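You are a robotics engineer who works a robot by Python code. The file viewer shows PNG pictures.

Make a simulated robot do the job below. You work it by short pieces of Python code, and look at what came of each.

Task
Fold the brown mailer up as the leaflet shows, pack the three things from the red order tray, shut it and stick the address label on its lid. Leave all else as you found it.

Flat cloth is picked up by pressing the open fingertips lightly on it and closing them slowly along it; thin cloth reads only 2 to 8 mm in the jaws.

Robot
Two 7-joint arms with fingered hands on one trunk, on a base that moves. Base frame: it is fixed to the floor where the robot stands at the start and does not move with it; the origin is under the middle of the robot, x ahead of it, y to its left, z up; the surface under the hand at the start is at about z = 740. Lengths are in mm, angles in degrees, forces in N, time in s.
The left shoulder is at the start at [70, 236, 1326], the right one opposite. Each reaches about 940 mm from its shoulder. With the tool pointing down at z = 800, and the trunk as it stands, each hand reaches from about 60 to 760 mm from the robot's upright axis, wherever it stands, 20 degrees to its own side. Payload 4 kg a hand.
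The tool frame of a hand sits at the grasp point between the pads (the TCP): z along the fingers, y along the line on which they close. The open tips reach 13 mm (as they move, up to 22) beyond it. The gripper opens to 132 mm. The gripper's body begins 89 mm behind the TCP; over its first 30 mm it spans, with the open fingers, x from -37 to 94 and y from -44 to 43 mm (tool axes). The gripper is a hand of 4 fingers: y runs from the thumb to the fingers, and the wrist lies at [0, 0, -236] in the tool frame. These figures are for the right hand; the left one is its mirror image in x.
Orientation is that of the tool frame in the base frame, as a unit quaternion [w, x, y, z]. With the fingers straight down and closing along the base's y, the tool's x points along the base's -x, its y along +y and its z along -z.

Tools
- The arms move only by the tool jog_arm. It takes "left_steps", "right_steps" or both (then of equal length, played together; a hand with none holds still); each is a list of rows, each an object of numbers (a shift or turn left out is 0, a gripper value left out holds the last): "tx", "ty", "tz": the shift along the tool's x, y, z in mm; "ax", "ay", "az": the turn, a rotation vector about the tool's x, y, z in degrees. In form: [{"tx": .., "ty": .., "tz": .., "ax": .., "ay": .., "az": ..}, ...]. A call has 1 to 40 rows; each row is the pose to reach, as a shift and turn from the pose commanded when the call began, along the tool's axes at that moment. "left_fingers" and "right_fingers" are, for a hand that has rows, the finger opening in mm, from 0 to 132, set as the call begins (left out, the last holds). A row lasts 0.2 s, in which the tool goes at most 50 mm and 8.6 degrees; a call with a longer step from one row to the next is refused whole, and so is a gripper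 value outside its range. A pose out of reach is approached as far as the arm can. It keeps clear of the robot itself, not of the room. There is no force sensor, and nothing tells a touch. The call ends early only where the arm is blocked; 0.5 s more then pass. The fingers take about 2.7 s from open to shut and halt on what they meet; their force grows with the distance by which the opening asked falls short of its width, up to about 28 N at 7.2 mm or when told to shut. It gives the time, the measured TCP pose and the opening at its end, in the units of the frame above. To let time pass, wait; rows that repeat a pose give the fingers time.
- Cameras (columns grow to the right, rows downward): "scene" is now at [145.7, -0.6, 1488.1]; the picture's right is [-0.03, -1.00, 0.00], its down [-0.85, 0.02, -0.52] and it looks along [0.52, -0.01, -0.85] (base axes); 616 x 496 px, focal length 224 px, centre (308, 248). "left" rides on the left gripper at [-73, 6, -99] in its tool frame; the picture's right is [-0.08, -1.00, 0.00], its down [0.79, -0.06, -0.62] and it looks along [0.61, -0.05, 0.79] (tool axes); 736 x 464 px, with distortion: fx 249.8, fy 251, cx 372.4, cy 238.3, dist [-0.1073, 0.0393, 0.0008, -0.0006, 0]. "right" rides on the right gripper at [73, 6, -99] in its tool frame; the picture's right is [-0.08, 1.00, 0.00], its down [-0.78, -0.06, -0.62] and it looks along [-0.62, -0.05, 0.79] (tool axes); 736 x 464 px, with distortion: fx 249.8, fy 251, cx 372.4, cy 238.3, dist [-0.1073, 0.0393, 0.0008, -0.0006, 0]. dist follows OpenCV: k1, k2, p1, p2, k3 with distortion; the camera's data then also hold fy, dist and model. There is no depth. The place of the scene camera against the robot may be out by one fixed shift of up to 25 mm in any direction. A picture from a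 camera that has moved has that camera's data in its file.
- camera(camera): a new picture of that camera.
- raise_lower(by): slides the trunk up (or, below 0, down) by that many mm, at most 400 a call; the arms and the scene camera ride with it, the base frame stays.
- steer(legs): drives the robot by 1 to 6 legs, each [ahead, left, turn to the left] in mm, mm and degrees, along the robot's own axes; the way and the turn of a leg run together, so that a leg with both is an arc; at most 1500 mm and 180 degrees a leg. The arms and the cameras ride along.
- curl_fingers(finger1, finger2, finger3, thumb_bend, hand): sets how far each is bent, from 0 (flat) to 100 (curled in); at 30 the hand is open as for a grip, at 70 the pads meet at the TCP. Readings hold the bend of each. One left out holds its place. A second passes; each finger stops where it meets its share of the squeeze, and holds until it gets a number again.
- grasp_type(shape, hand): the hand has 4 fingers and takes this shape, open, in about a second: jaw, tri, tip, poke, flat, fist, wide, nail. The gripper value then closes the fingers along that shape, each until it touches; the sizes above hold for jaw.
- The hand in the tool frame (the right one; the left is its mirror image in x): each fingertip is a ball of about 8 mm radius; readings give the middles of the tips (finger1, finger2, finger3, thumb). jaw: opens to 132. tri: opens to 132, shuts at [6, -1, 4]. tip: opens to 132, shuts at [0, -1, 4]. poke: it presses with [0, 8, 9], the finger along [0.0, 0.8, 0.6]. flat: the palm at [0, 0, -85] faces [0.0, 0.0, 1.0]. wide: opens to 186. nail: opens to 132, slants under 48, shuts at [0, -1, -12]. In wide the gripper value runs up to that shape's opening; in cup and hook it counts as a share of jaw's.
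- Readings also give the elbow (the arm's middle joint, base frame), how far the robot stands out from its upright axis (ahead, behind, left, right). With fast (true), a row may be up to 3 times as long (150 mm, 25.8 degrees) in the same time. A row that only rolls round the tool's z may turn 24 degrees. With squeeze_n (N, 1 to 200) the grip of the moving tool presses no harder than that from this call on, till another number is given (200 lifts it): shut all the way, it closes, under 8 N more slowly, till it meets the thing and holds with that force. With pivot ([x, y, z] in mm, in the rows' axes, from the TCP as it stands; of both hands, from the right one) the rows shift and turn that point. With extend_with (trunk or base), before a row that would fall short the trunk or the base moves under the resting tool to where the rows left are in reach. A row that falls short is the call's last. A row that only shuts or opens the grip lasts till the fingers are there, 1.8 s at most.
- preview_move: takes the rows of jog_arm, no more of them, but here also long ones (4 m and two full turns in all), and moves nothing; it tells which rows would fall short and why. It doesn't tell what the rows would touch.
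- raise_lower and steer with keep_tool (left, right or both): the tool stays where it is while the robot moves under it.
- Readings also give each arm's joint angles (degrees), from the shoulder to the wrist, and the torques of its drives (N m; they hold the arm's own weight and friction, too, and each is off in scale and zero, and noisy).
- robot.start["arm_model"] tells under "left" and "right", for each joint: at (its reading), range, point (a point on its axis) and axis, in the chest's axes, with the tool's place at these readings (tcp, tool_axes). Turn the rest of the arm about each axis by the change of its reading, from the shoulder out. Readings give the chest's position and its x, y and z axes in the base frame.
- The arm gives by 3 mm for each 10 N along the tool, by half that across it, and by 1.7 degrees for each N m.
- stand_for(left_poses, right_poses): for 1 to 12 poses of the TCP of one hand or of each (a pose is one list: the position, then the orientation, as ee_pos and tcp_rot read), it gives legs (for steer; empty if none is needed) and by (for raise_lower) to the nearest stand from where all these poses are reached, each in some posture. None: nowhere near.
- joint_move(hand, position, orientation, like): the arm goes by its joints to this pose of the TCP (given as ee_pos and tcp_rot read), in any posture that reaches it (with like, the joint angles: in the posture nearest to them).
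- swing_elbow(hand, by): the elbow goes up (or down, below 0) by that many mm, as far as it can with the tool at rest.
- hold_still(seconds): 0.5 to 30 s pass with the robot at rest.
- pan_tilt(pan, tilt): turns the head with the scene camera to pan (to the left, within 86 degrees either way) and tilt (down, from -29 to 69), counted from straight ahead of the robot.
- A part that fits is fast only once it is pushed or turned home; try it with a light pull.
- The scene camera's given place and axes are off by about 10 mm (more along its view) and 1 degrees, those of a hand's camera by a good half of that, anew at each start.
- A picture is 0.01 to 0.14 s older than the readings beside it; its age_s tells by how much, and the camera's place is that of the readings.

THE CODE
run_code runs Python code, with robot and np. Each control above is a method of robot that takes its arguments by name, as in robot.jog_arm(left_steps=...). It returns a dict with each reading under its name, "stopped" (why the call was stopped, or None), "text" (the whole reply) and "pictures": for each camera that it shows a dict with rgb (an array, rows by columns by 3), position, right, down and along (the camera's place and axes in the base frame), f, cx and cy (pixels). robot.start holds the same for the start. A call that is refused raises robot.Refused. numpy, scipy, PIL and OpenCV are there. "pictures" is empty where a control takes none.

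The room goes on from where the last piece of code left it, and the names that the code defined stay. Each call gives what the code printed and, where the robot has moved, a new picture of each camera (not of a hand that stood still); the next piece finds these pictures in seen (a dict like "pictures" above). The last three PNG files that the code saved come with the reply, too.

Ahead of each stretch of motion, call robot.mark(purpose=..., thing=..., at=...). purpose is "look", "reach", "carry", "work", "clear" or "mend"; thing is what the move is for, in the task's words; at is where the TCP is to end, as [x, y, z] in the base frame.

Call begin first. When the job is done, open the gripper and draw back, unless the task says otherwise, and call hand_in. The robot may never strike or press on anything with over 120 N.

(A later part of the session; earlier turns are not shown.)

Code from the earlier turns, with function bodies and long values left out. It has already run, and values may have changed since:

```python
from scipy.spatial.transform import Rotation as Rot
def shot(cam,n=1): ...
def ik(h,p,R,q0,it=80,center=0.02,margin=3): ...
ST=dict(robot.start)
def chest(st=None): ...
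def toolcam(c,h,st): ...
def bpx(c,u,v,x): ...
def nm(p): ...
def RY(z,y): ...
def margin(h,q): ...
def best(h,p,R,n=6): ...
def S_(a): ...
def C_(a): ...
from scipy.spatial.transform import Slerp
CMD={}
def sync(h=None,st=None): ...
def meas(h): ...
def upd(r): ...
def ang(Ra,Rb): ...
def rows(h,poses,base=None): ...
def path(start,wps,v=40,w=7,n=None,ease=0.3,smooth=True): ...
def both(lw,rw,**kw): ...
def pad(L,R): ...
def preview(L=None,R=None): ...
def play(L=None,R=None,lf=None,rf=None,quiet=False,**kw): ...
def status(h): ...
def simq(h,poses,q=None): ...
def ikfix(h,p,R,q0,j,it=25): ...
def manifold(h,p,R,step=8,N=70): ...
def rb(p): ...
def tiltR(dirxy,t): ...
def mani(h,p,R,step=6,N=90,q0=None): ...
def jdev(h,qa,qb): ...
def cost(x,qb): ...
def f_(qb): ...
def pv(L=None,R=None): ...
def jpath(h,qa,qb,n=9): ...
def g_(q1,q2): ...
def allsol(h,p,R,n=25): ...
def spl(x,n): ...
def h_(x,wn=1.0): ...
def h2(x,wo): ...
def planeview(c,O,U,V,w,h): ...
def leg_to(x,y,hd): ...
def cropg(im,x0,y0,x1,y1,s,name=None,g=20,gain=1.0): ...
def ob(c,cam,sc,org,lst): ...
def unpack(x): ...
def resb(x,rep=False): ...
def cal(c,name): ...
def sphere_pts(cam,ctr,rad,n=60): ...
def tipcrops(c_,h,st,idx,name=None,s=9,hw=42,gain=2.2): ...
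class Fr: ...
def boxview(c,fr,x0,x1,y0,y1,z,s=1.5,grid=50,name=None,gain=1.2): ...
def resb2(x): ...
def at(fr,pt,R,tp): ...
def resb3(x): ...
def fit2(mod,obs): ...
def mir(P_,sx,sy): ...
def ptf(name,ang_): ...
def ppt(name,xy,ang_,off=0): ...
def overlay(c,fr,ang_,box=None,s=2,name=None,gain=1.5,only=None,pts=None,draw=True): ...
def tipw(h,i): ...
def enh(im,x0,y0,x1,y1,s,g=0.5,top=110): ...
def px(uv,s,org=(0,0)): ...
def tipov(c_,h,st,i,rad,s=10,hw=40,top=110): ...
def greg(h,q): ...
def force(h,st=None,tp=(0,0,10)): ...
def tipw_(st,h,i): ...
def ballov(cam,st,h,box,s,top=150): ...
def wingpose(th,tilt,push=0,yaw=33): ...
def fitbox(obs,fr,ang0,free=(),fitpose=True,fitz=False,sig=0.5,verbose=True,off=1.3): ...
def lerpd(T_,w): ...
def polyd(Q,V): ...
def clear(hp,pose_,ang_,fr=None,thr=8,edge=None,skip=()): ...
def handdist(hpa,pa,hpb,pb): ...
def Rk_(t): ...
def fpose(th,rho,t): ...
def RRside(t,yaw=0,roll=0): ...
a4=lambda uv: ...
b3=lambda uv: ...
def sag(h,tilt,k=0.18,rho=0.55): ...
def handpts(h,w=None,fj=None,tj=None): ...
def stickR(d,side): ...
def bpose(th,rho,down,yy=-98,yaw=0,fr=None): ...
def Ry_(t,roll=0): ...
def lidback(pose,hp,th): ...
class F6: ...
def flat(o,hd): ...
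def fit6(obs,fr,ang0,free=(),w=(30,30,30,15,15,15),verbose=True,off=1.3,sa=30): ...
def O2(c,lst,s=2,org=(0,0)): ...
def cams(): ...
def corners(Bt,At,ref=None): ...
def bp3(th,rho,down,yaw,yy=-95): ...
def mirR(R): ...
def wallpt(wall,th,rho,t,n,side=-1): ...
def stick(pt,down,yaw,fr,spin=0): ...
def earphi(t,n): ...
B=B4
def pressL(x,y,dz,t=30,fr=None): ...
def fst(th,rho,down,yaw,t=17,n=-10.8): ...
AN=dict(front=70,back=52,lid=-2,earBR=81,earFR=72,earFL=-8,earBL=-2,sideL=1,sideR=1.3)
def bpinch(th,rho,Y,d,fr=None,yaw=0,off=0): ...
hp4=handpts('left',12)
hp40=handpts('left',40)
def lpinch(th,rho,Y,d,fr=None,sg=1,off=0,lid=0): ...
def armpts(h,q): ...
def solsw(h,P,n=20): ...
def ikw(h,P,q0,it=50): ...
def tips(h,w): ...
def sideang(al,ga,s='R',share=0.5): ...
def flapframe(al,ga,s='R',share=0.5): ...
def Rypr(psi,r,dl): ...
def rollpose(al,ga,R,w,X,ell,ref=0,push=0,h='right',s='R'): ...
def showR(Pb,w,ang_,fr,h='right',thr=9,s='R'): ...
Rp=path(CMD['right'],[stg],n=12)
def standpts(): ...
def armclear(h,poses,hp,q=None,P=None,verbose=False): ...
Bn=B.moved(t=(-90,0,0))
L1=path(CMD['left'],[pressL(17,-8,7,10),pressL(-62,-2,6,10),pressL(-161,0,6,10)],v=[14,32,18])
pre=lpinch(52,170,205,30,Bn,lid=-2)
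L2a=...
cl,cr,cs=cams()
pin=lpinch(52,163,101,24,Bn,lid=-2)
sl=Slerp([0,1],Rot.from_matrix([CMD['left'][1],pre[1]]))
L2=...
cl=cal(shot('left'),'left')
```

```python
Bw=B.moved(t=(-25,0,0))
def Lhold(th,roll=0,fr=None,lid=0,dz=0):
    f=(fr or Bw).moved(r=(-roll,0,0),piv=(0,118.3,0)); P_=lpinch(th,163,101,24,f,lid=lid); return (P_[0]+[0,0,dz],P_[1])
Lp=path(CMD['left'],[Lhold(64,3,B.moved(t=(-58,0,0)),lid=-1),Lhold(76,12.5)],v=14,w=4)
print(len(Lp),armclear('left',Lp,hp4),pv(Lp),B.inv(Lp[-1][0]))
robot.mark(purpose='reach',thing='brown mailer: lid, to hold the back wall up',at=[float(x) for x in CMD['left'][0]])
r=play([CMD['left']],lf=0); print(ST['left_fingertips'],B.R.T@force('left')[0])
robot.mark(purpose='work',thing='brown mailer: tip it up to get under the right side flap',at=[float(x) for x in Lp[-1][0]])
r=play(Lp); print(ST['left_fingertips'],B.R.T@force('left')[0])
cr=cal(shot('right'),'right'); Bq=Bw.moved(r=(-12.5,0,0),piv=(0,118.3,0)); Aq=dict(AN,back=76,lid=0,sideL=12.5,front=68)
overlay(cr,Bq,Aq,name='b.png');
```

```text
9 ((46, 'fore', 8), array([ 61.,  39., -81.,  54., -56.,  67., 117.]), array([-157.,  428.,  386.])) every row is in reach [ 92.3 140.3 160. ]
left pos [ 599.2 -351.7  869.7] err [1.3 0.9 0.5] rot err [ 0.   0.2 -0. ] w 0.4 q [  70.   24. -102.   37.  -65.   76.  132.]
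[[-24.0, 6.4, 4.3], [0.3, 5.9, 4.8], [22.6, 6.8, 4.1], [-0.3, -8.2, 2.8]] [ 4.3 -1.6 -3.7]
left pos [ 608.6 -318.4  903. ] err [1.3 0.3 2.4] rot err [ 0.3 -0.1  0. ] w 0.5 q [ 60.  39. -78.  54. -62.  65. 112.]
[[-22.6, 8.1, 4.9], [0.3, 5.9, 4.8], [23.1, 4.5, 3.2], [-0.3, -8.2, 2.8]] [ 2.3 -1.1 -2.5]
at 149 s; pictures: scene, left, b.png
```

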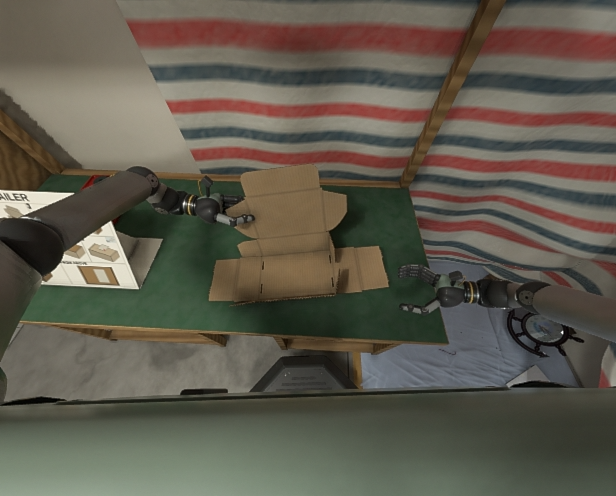

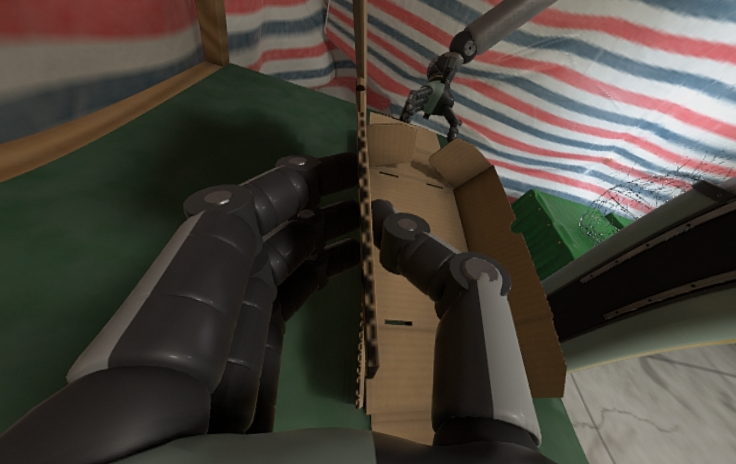

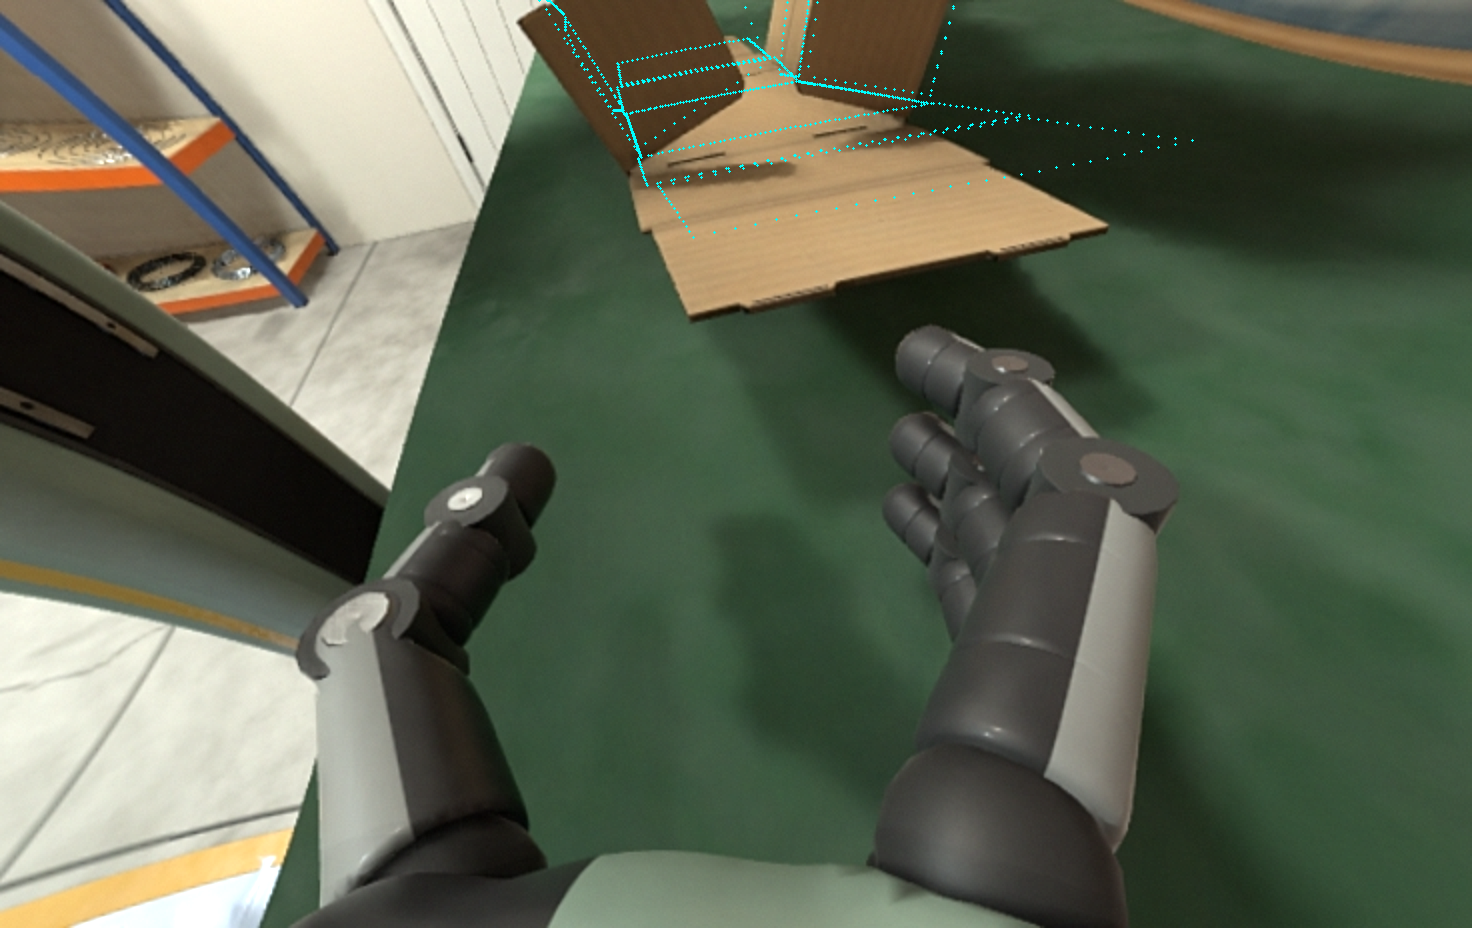

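```python
cl=cal(seen['left'],'left'); cs=cal(seen['scene'],'scene')
overlay(cl,Bq,Aq,name='a.png',draw=False); overlay(cs,Bq,Aq,box=(190,150,430,340),s=5,name='c.png',draw=False);
```

```text
at 149 s; pictures: a.png, c.png
```

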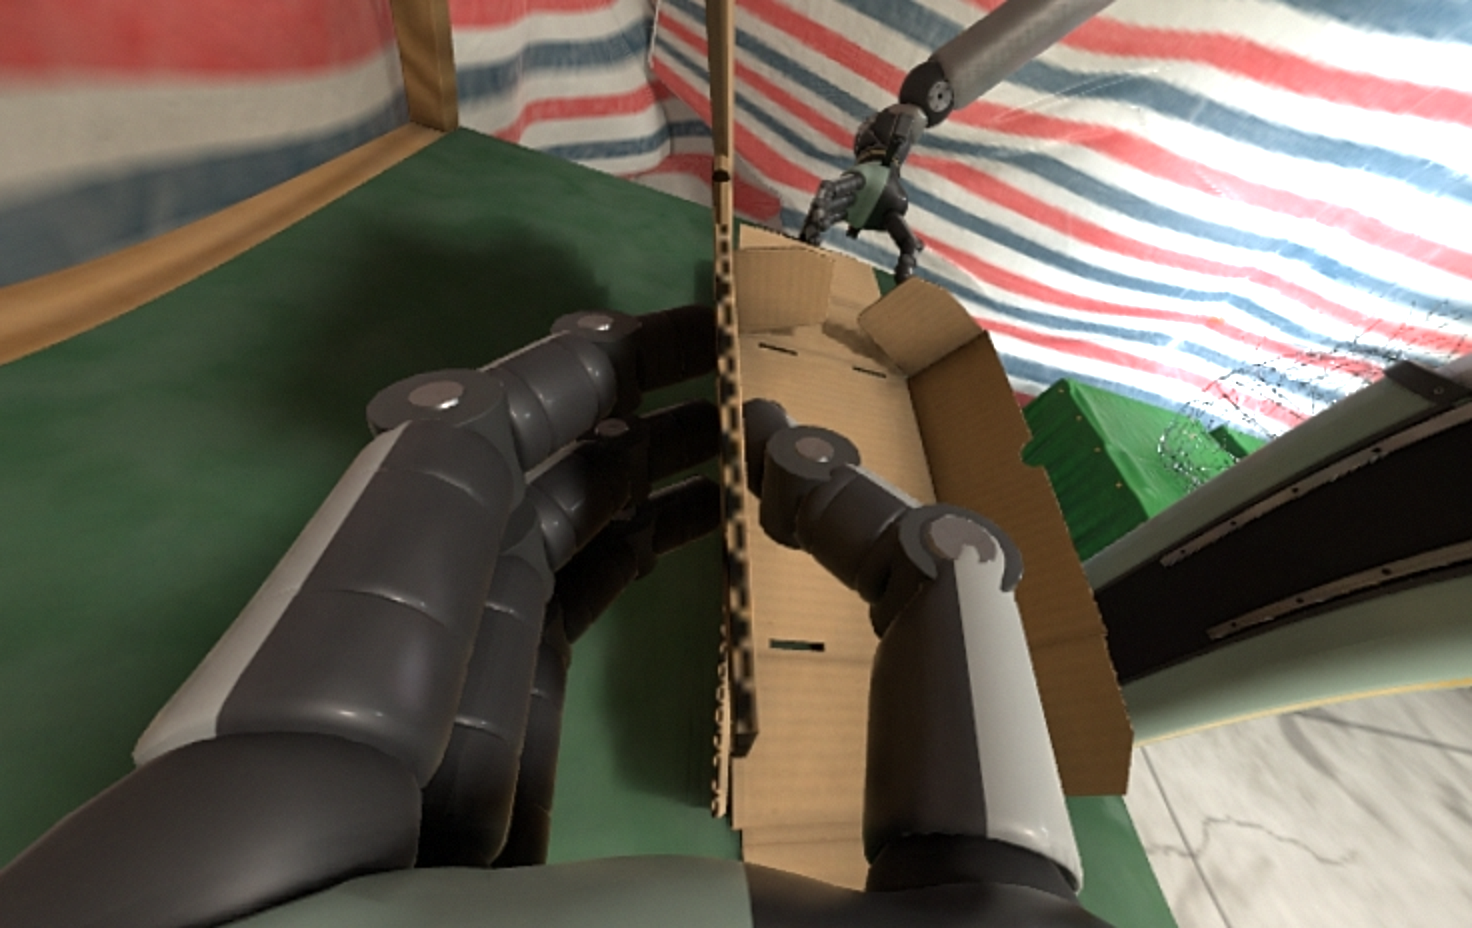

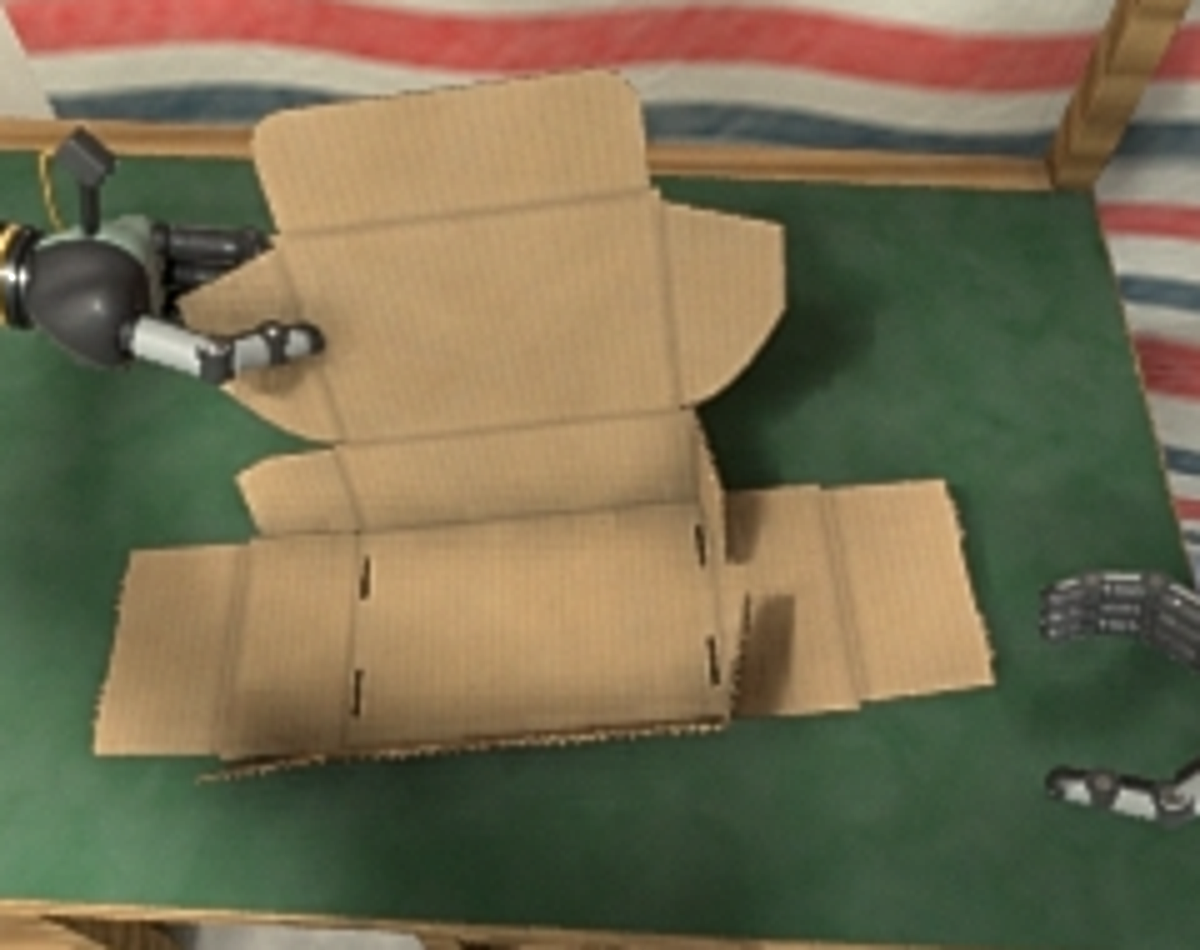

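```python
obs=O2(cr,[('base',(-56.6,-112),(668,164)),('base',(-24.7,-112),(725,155)),('base',(24.7,-112),(814,136)),('base',(56.6,-112),(866,127)),('innerR',(71,-273.7),(1108,226)),('innerR',(-71,-273.7),(690,316)),('sideR',(78,-194.3),(989,159)),('sideR',(-78,-194.3),(641,231)),('front',(-152,-115),(520,19),0)])
obs+=O2(cl,[('base',(40.65,112),(797,645)),('base',(40.65,-112),(778,349)),('base',(-40.65,-112),(869,371)),('front',(-152,-115),(987,332)),('innerR',(71,-273.7),(741,225)),('earFL',(-134.4,188),(1127,793))])
obs+=O2(cs,[('innerR',(71,-273.7),(945,481)),('innerR',(-71,-273.7),(993,682)),('innerL',(71,273.7),(131,552)),('innerL',(-71,273.7),(96,752)),('base',(40.65,112),(366,578)),('base',(-40.65,112),(358,692)),('wingR',(272.8,-173.4),(783,228)),('wingL',(272.8,173.4),(181,299)),('lid',(302,-105),(655,190)),('back',(152,-113),(695,408)),('back',(152,113),(335,445))],5,(190,150))
Bt,At=fit6(obs,Bq,Aq,free=('front','back','lid','sideL','sideR','earFL'))
corners(Bt,At,Bw)
Rp_,tp_=ptf('lid',At); pl,Rl=Bt.ipose(meas('left')); print('grip on lid',((pl+Rl@[0,-1,4.5]-tp_)@Rp_).round(1),(Rp_.T@Rl).round(2))
```

```text
shift [-8.1, 11.0, -2.2, 4.3, -0.1, 0.6] {'front': 67.2, 'back': 71.0, 'lid': 2.9, 'sideL': 4.9, 'sideR': 0.0, 'earFL': -17.6} 
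res [0.0, 1.3, 0.7, -0.3, 0.0, 0.8, 1.4, 0.3, 0.6, 0.3, -0.9, 0.6, 0.5, 0.2, 0.2, -1.1, 0.4, 0.6, 0.0, 1.5, 1.7, -1.2, 2.3, -0.1, 2.5, -1.9, 1.6, -3.2, 0.8, 0.2, -0.4, -0.3, -0.3, 0.6, 0.7, -0.2, -0.2, -0.0, -0.2, -0.2, -0.4, -0.1, -1.0, -0.7, -1.4, -0.0, -1.4, 0.4, -1.8, -0.0, 0.2, 0.2]
base (-76.5, 118) [-85.8 129.1   4.3]
base (76.5, 118) [ 67.2 130.7   4.2]
base (-76.5, -118) [ -83.3 -104.5   38. ]
base (76.5, -118) [  69.6 -102.9   37.9]
innerL (-71, 273) [-81.8 284.   -4.8]
innerL (71, 273) [ 60.1 285.4  -4.9]
innerR (-71, -273) [ -76.3 -257.8   60.2]
innerR (71, -273) [  65.7 -256.3   60.1]
front (-152, 0) [-115.1   22.1   90.8]
tuck (369, 86) [153.6 140.  286.5]
grip on lid [239.8 100.8   0.5] [[-0.9  0.  -0.3]
 [ 0.3 -0.  -0.9]
 [-0.  -1.   0. ]]
at 149 s; pictures: none, as the robot has not moved
```

```python
hp90=handpts('right',90); T90=tips('right',90)
def tabclear(hp,P):
    W=P[0]+hp[1][:,:3]@P[1].T; d=W[:,2]-740.6-hp[1][:,3]; return round(d.min(),1),hp[0][d.argmin()]
for r_ in (0,-25,-40,-55):
    for dl in (8,12,16):
        R=Rypr(-12,r_,dl); P_=at(Bw,[-40,-238,40],R,T90[0]); z=tabclear(hp90,P_)[0]
        P_=(P_[0]+[0,0,5-z],P_[1])
        print(r_,dl,Bw.inv(P_[0]+T90@P_[1].T).round(0).tolist(),tabclear(hp90,P_),clear(hp90,P_,At,Bt,thr=15).split(', table')[0])
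```

```text
0 8 [[-40.0, -238.0, 72.0], [-41.0, -241.0, 49.0], [-41.0, -244.0, 26.0], [-145.0, -220.0, 49.0]] (np.float64(5.0), 'block') innerR:f2.0 0-
0 12 [[-40.0, -238.0, 61.0], [-41.0, -243.0, 39.0], [-42.0, -247.0, 16.0], [-145.0, -222.0, 39.0]] (np.float64(5.0), 'block') innerR:f1.0tip -6+
0 16 [[-40.0, -238.0, 57.0], [-41.0, -244.0, 35.0], [-43.0, -250.0, 13.0], [-146.0, -224.0, 35.0]] (np.float64(5.0), 'f3.0tip') innerR:f1.0 -10+
-25 8 [[-40.0, -238.0, 56.0], [-50.0, -239.0, 35.0], [-60.0, -240.0, 14.0], [-145.0, -221.0, 80.0]] (np.float64(5.0), 'f3.1') innerR:f1.0tip -6-
-25 12 [[-40.0, -238.0, 54.0], [-50.0, -241.0, 34.0], [-61.0, -243.0, 13.0], [-145.0, -222.0, 79.0]] (np.float64(5.0), 'f3.1') innerR:f1.0tip -4-
-25 16 [[-40.0, -238.0, 53.0], [-50.0, -242.0, 33.0], [-61.0, -247.0, 13.0], [-145.0, -224.0, 78.0]] (np.float64(5.0), 'f3.0tip') innerR:f1.1 -4-
-40 8 [[-40.0, -238.0, 51.0], [-55.0, -238.0, 34.0], [-70.0, -238.0, 16.0], [-135.0, -223.0, 102.0]] (np.float64(5.0), 'f3.1') innerR:f1.0tip -2-
-40 12 [[-40.0, -238.0, 50.0], [-55.0, -240.0, 33.0], [-70.0, -241.0, 15.0], [-135.0, -224.0, 101.0]] (np.float64(5.0), 'f3.1') innerR:f1.0tip -0-
-40 16 [[-40.0, -238.0, 48.0], [-55.0, -241.0, 31.0], [-70.0, -244.0, 14.0], [-135.0, -226.0, 100.0]] (np.float64(5.0), 'f3.1') innerR:f1.0tip 1-
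-55 8 [[-40.0, -238.0, 44.0], [-59.0, -237.0, 31.0], [-78.0, -237.0, 18.0], [-119.0, -226.0, 118.0]] (np.float64(5.0), 'f3.1') innerR:f1.0tip 5-
-55 12 [[-40.0, -238.0, 43.0], [-59.0, -239.0, 30.0], [-78.0, -240.0, 17.0], [-119.0, -228.0, 118.0]] (np.float64(5.0), 'f3.1') innerR:f1.0tip 6-
-55 16 [[-40.0, -238.0, 42.0], [-59.0, -240.0, 29.0], [-78.0, -243.0, 17.0], [-119.0, -229.0, 117.0]] (np.float64(5.0), 'f3.1') innerR:f1.0tip 7-
at 149 s; pictures: none, as the robot has not moved
```

```python
Bx=Bw.moved((-8,0,0),(0,0,0.6))
Ri=Rypr(-12,-55,14)
ins=at(Bw,[-38,-236,43],Ri,T90[0]); pre_=at(Bw,[-42,-280,46],Ri,T90[0])
Ra=path(CMD['right'],[pre_,ins],v=[25,16],w=8.2)
for P_ in Ra: print(Bw.inv(P_[0]+P_[1]@T90[0]).round(0),tabclear(hp90,P_),clear(hp90,P_,At,Bt,thr=15).split('table')[0])
ks=[(27,-12,-38,16,58),(38,-12,-14,19,58),(50,-13,10,22,57)]
wps=[Bx.pose(*rollpose(al,0,Rypr(psi,r_,dl),90,-36,ell)) for al,psi,r_,dl,ell in ks]
Rb=path(Ra[-1],wps,v=10,w=7)
for k,P_ in zip(ks,wps): print(k,tabclear(hp90,P_),showR(Bx.ipose(P_),90,dict(AN,back=74,**sideang(k[0],0)),Bx,thr=20))
Lb=path(CMD['left'],[Lhold(78,0.5,dz=-2)],n=8)
print(len(Ra),len(Rb),pv(None,Ra+Rb),simq('right',Ra+Rb))
```

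```text
[ -26. -305.   69.] (np.float64(18.0), 'f3.0tip') 
[ -26. -305.   69.] (np.float64(17.9), 'f3.0tip') 
[ -26. -304.   67.] (np.float64(17.6), 'f3.0tip') 
[ -27. -302.   65.] (np.float64(17.1), 'f3.0tip') 
[ -29. -298.   62.] (np.float64(16.3), 'f3.1') 
[ -32. -293.   58.] (np.float64(13.9), 'f3.1') 
[ -36. -288.   53.] (np.float64(11.5), 'f3.1') 
[ -41. -281.   47.] (np.float64(8.9), 'f3.1') 
[ -42. -273.   46.] (np.float64(8.2), 'f3.1') innerR:f1.0tip 13-, 
[ -41. -261.   45.] (np.float64(7.7), 'f3.1') innerR:f1.0tip 7-, 
[ -40. -248.   44.] (np.float64(6.7), 'f3.1') innerR:f1.0tip 7-, 
[ -38. -236.   43.] (np.float64(5.3), 'f3.1') innerR:f1.0tip 6-, 
(27, -12, -38, 16, 58) (np.float64(13.0), 'f3.1') f2 [ -51. -251.   39.] th [-133. -235.  105.] ell [58. 53. 48.] gap [-0. 17. 34.] ny [ 0.7 -0.6  0.2] z [ 0.   1.  -0.2] | table:f3.1 13
(38, -12, -14, 19, 58) (np.float64(30.3), 'f3.0tip') f2 [ -43. -240.   59.] th [-144. -220.   85.] ell [58. 50. 42.] gap [-0. 20. 41.] ny [ 0.9 -0.3  0.3] z [ 0.1  0.9 -0.3] | 
(50, -13, 10, 22, 57) (np.float64(52.1), 'f3.0tip') f2 [ -34. -224.   81.] th [-137. -202.   63.] ell [57. 47. 37.] gap [ 0. 21. 41.] ny [ 0.9 -0.1  0.4] z [ 0.3  0.9 -0.4] | 
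12 12 every row is in reach (array([-15.,  70., -27., 107., -25.,  33., 105.]), 23)
at 149 s; pictures: scene
```

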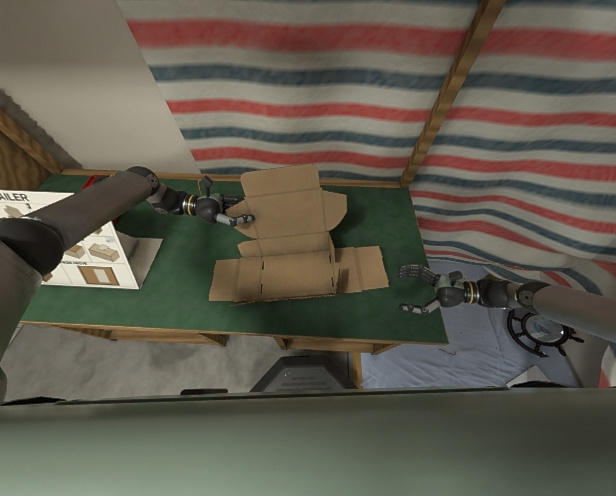

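```python
robot.mark(purpose='reach',thing='brown mailer: right side flap',at=[float(x) for x in Ra[-1][0]])
r=play(None,Ra); print(B.R.T@force('right')[0])
```

```text
right pos [ 321.1 -636.1  816.3] err [0.6 0.9 1.3] rot err [0.  0.2 0.3] w 87.7 q [ 22.  65. -62.  84. -40.  63. 155.]
[ 0.1  0.  -2.5]
at 152 s; pictures: scene, right
```

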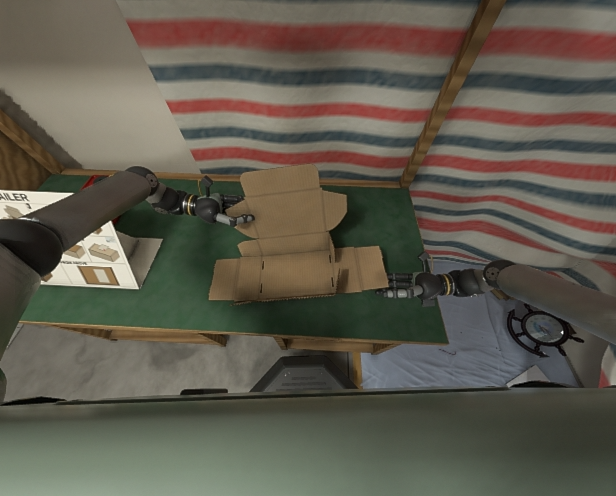

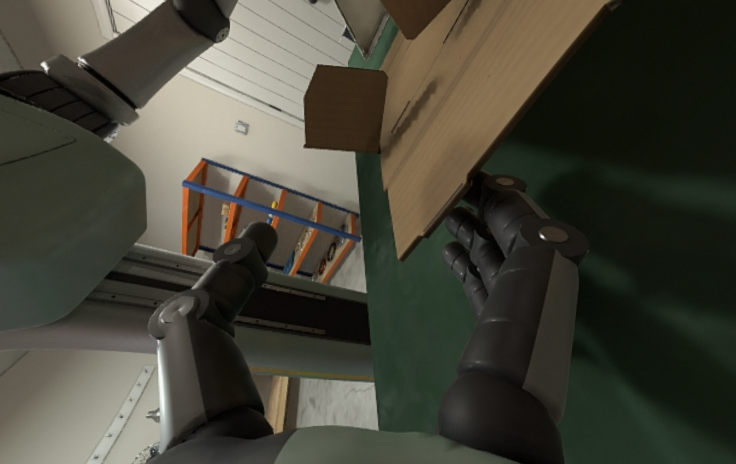

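```python
cr=cal(seen['right'],'right'); cs=cal(seen['scene'],'scene'); cl=cal(shot('left'),'left')
overlay(cl,Bt,At,name='a.png'); overlay(cr,Bt,At,name='b.png'); overlay(cs,Bt,At,box=(190,150,430,340),s=5,name='c.png');
```

```text
at 152 s; pictures: a.png, b.png, c.png
```

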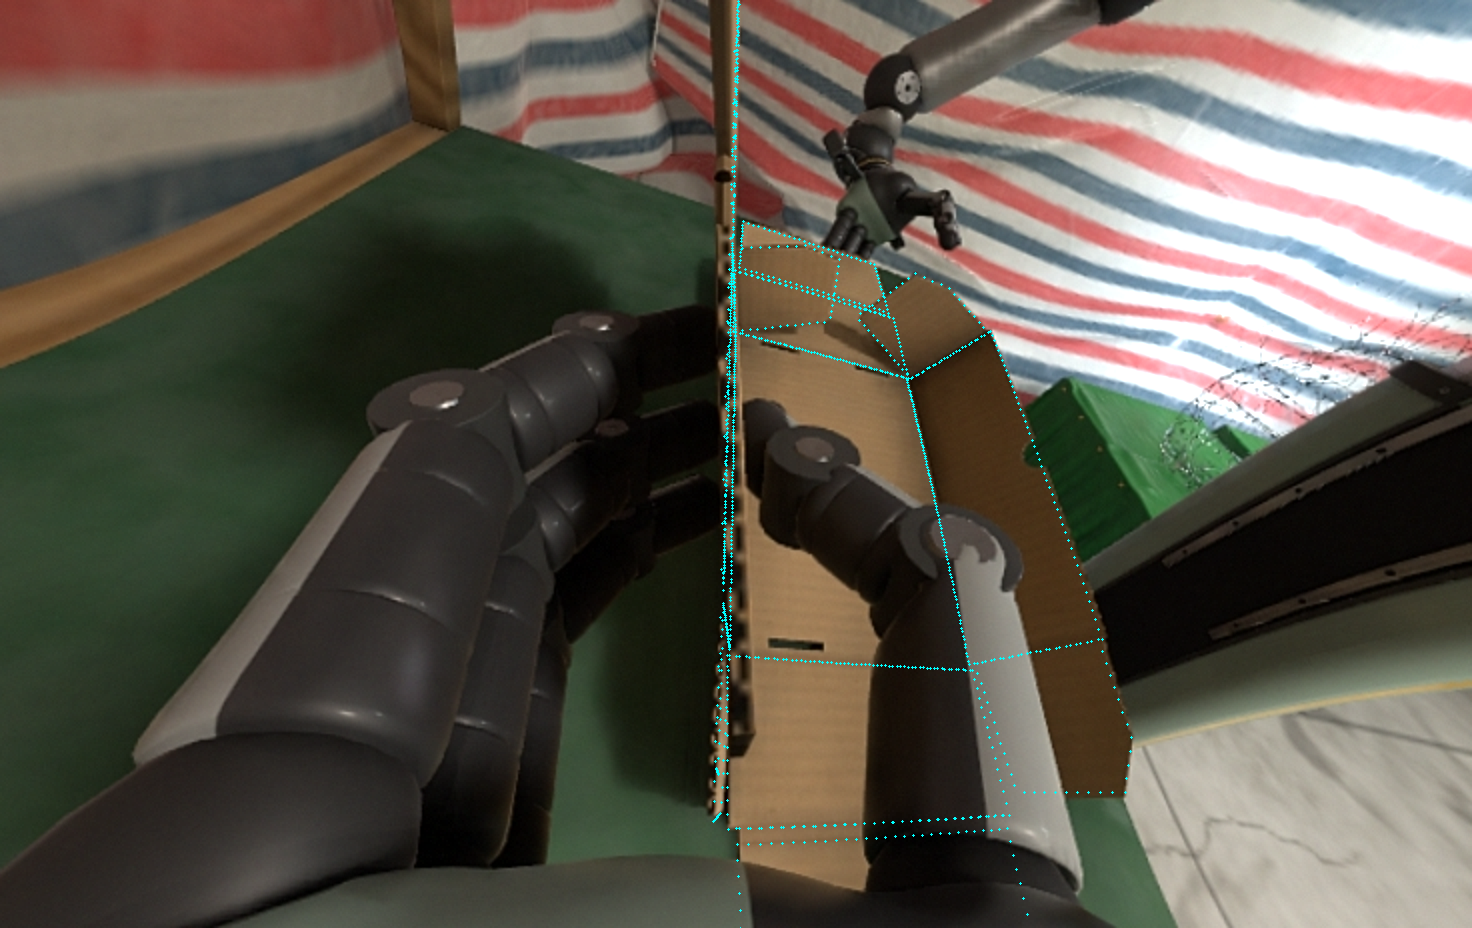

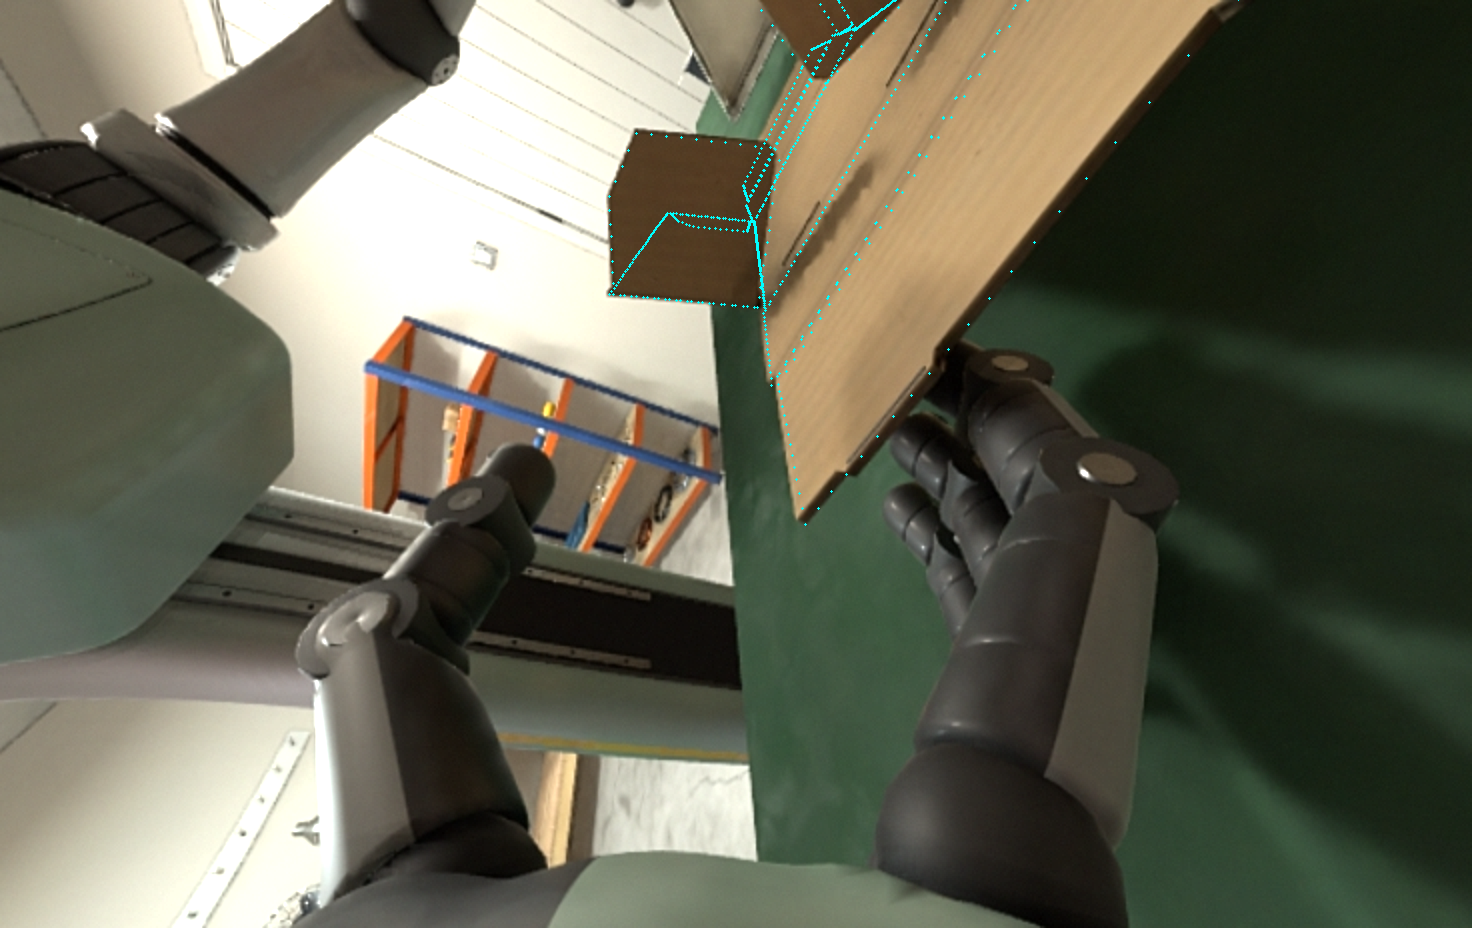

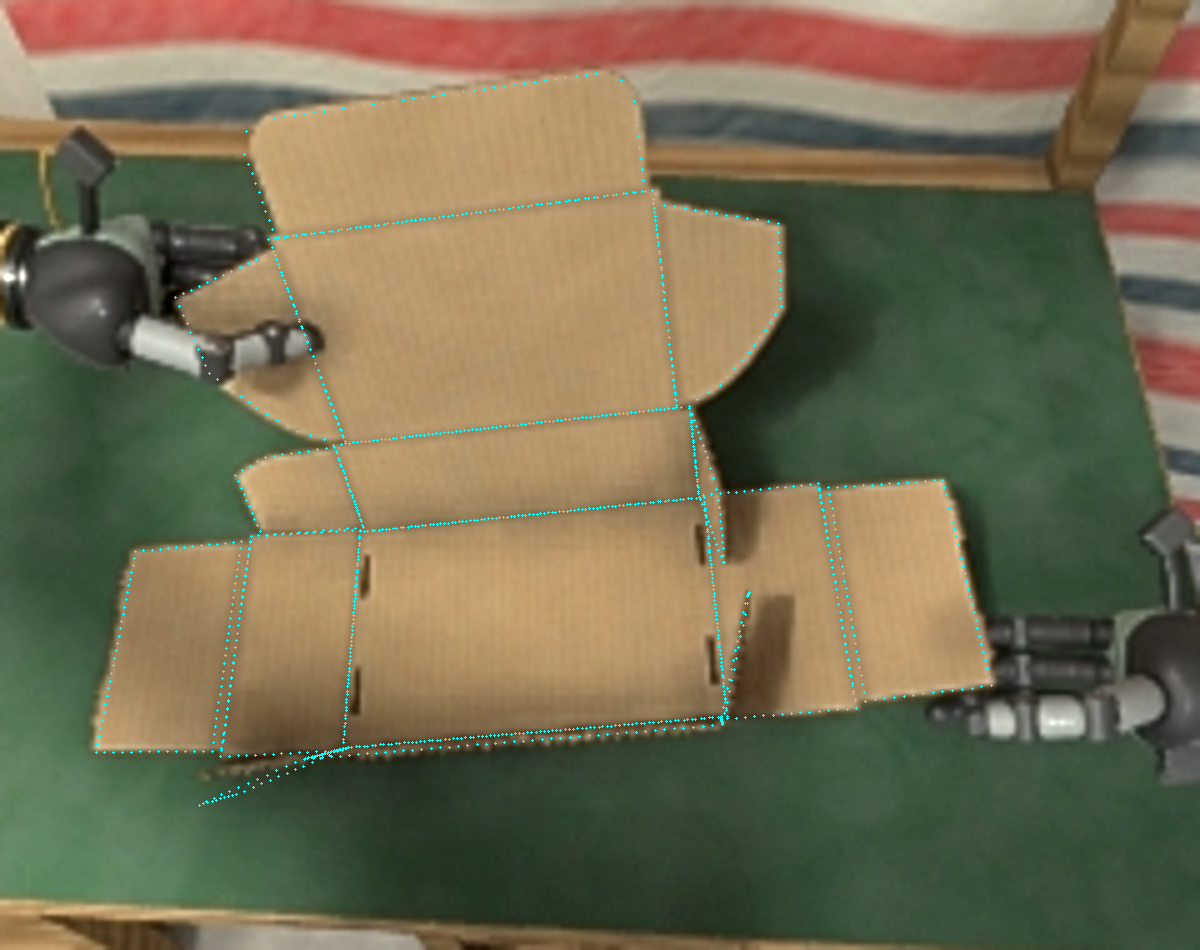

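```python
AN['earFL']=-3
robot.mark(purpose='work',thing='brown mailer: raise the right side wall',at=[float(x) for x in Rb[-1][0]])
r=play(Lb,Rb); print(B.R.T@force('right')[0],B.R.T@force('left')[0],ST['left_fingertips'],ST['right_fingertips'])
```

```text
left pos [ 593.3 -349.   901.3] err [-0.6  1.2  0.3] rot err [-0.3  0.1 -0.1] w 0.4 q [ 56.  42. -67.  69. -61.  43. 122.]
right pos [ 319.3 -616.1  816.5] err [-0.3  1.3  2.3] rot err [-0.1 -0.2  0.2] w 89.0 q [ 12.  78. -65. 108.  -6.  34. 112.]
[-1.4 -1.4 -3.5] [ 0.8  1.  -1.7] [[-23.3, 4.8, 2.7], [0.2, 6.3, 4.2], [23.5, 7.3, 5.5], [-0.3, -8.2, 2.8]] [[23.2, 52.6, 5.2], [0.1, 52.9, 4.9], [-23.6, 52.6, 5.3], [0.3, -53.8, 2.9]]
at 155 s; pictures: scene, right, left
```

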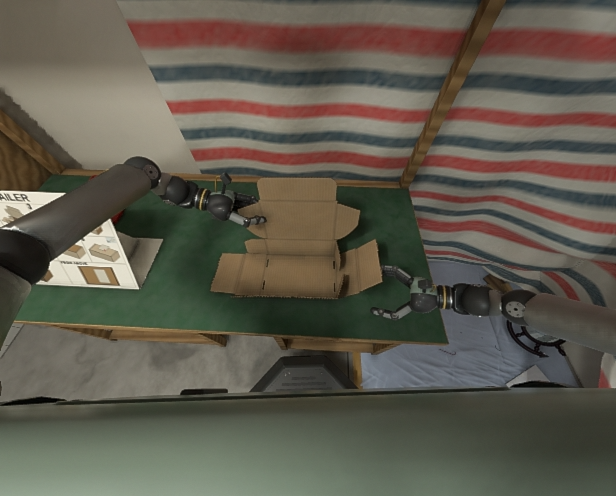

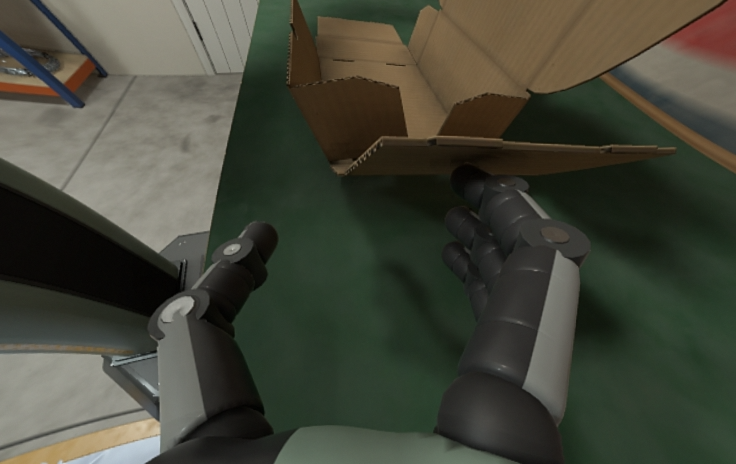

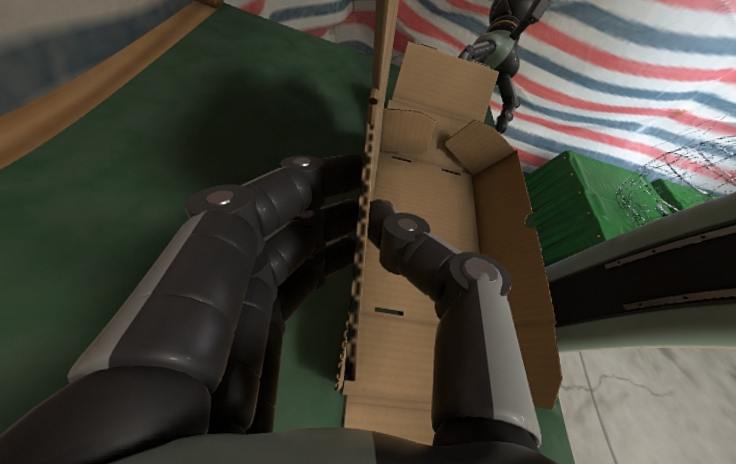

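```python
cl,cr,cs=cams()
Aq=dict(AN,front=67,back=73,lid=3,**sideang(46,6))
overlay(cl,Bx,Aq,name='a.png'); overlay(cr,Bx,Aq,name='b.png'); overlay(cs,Bx,Aq,box=(190,150,430,340),s=5,name='c.png');
```

```text
at 155 s; pictures: a.png, b.png, c.png
```

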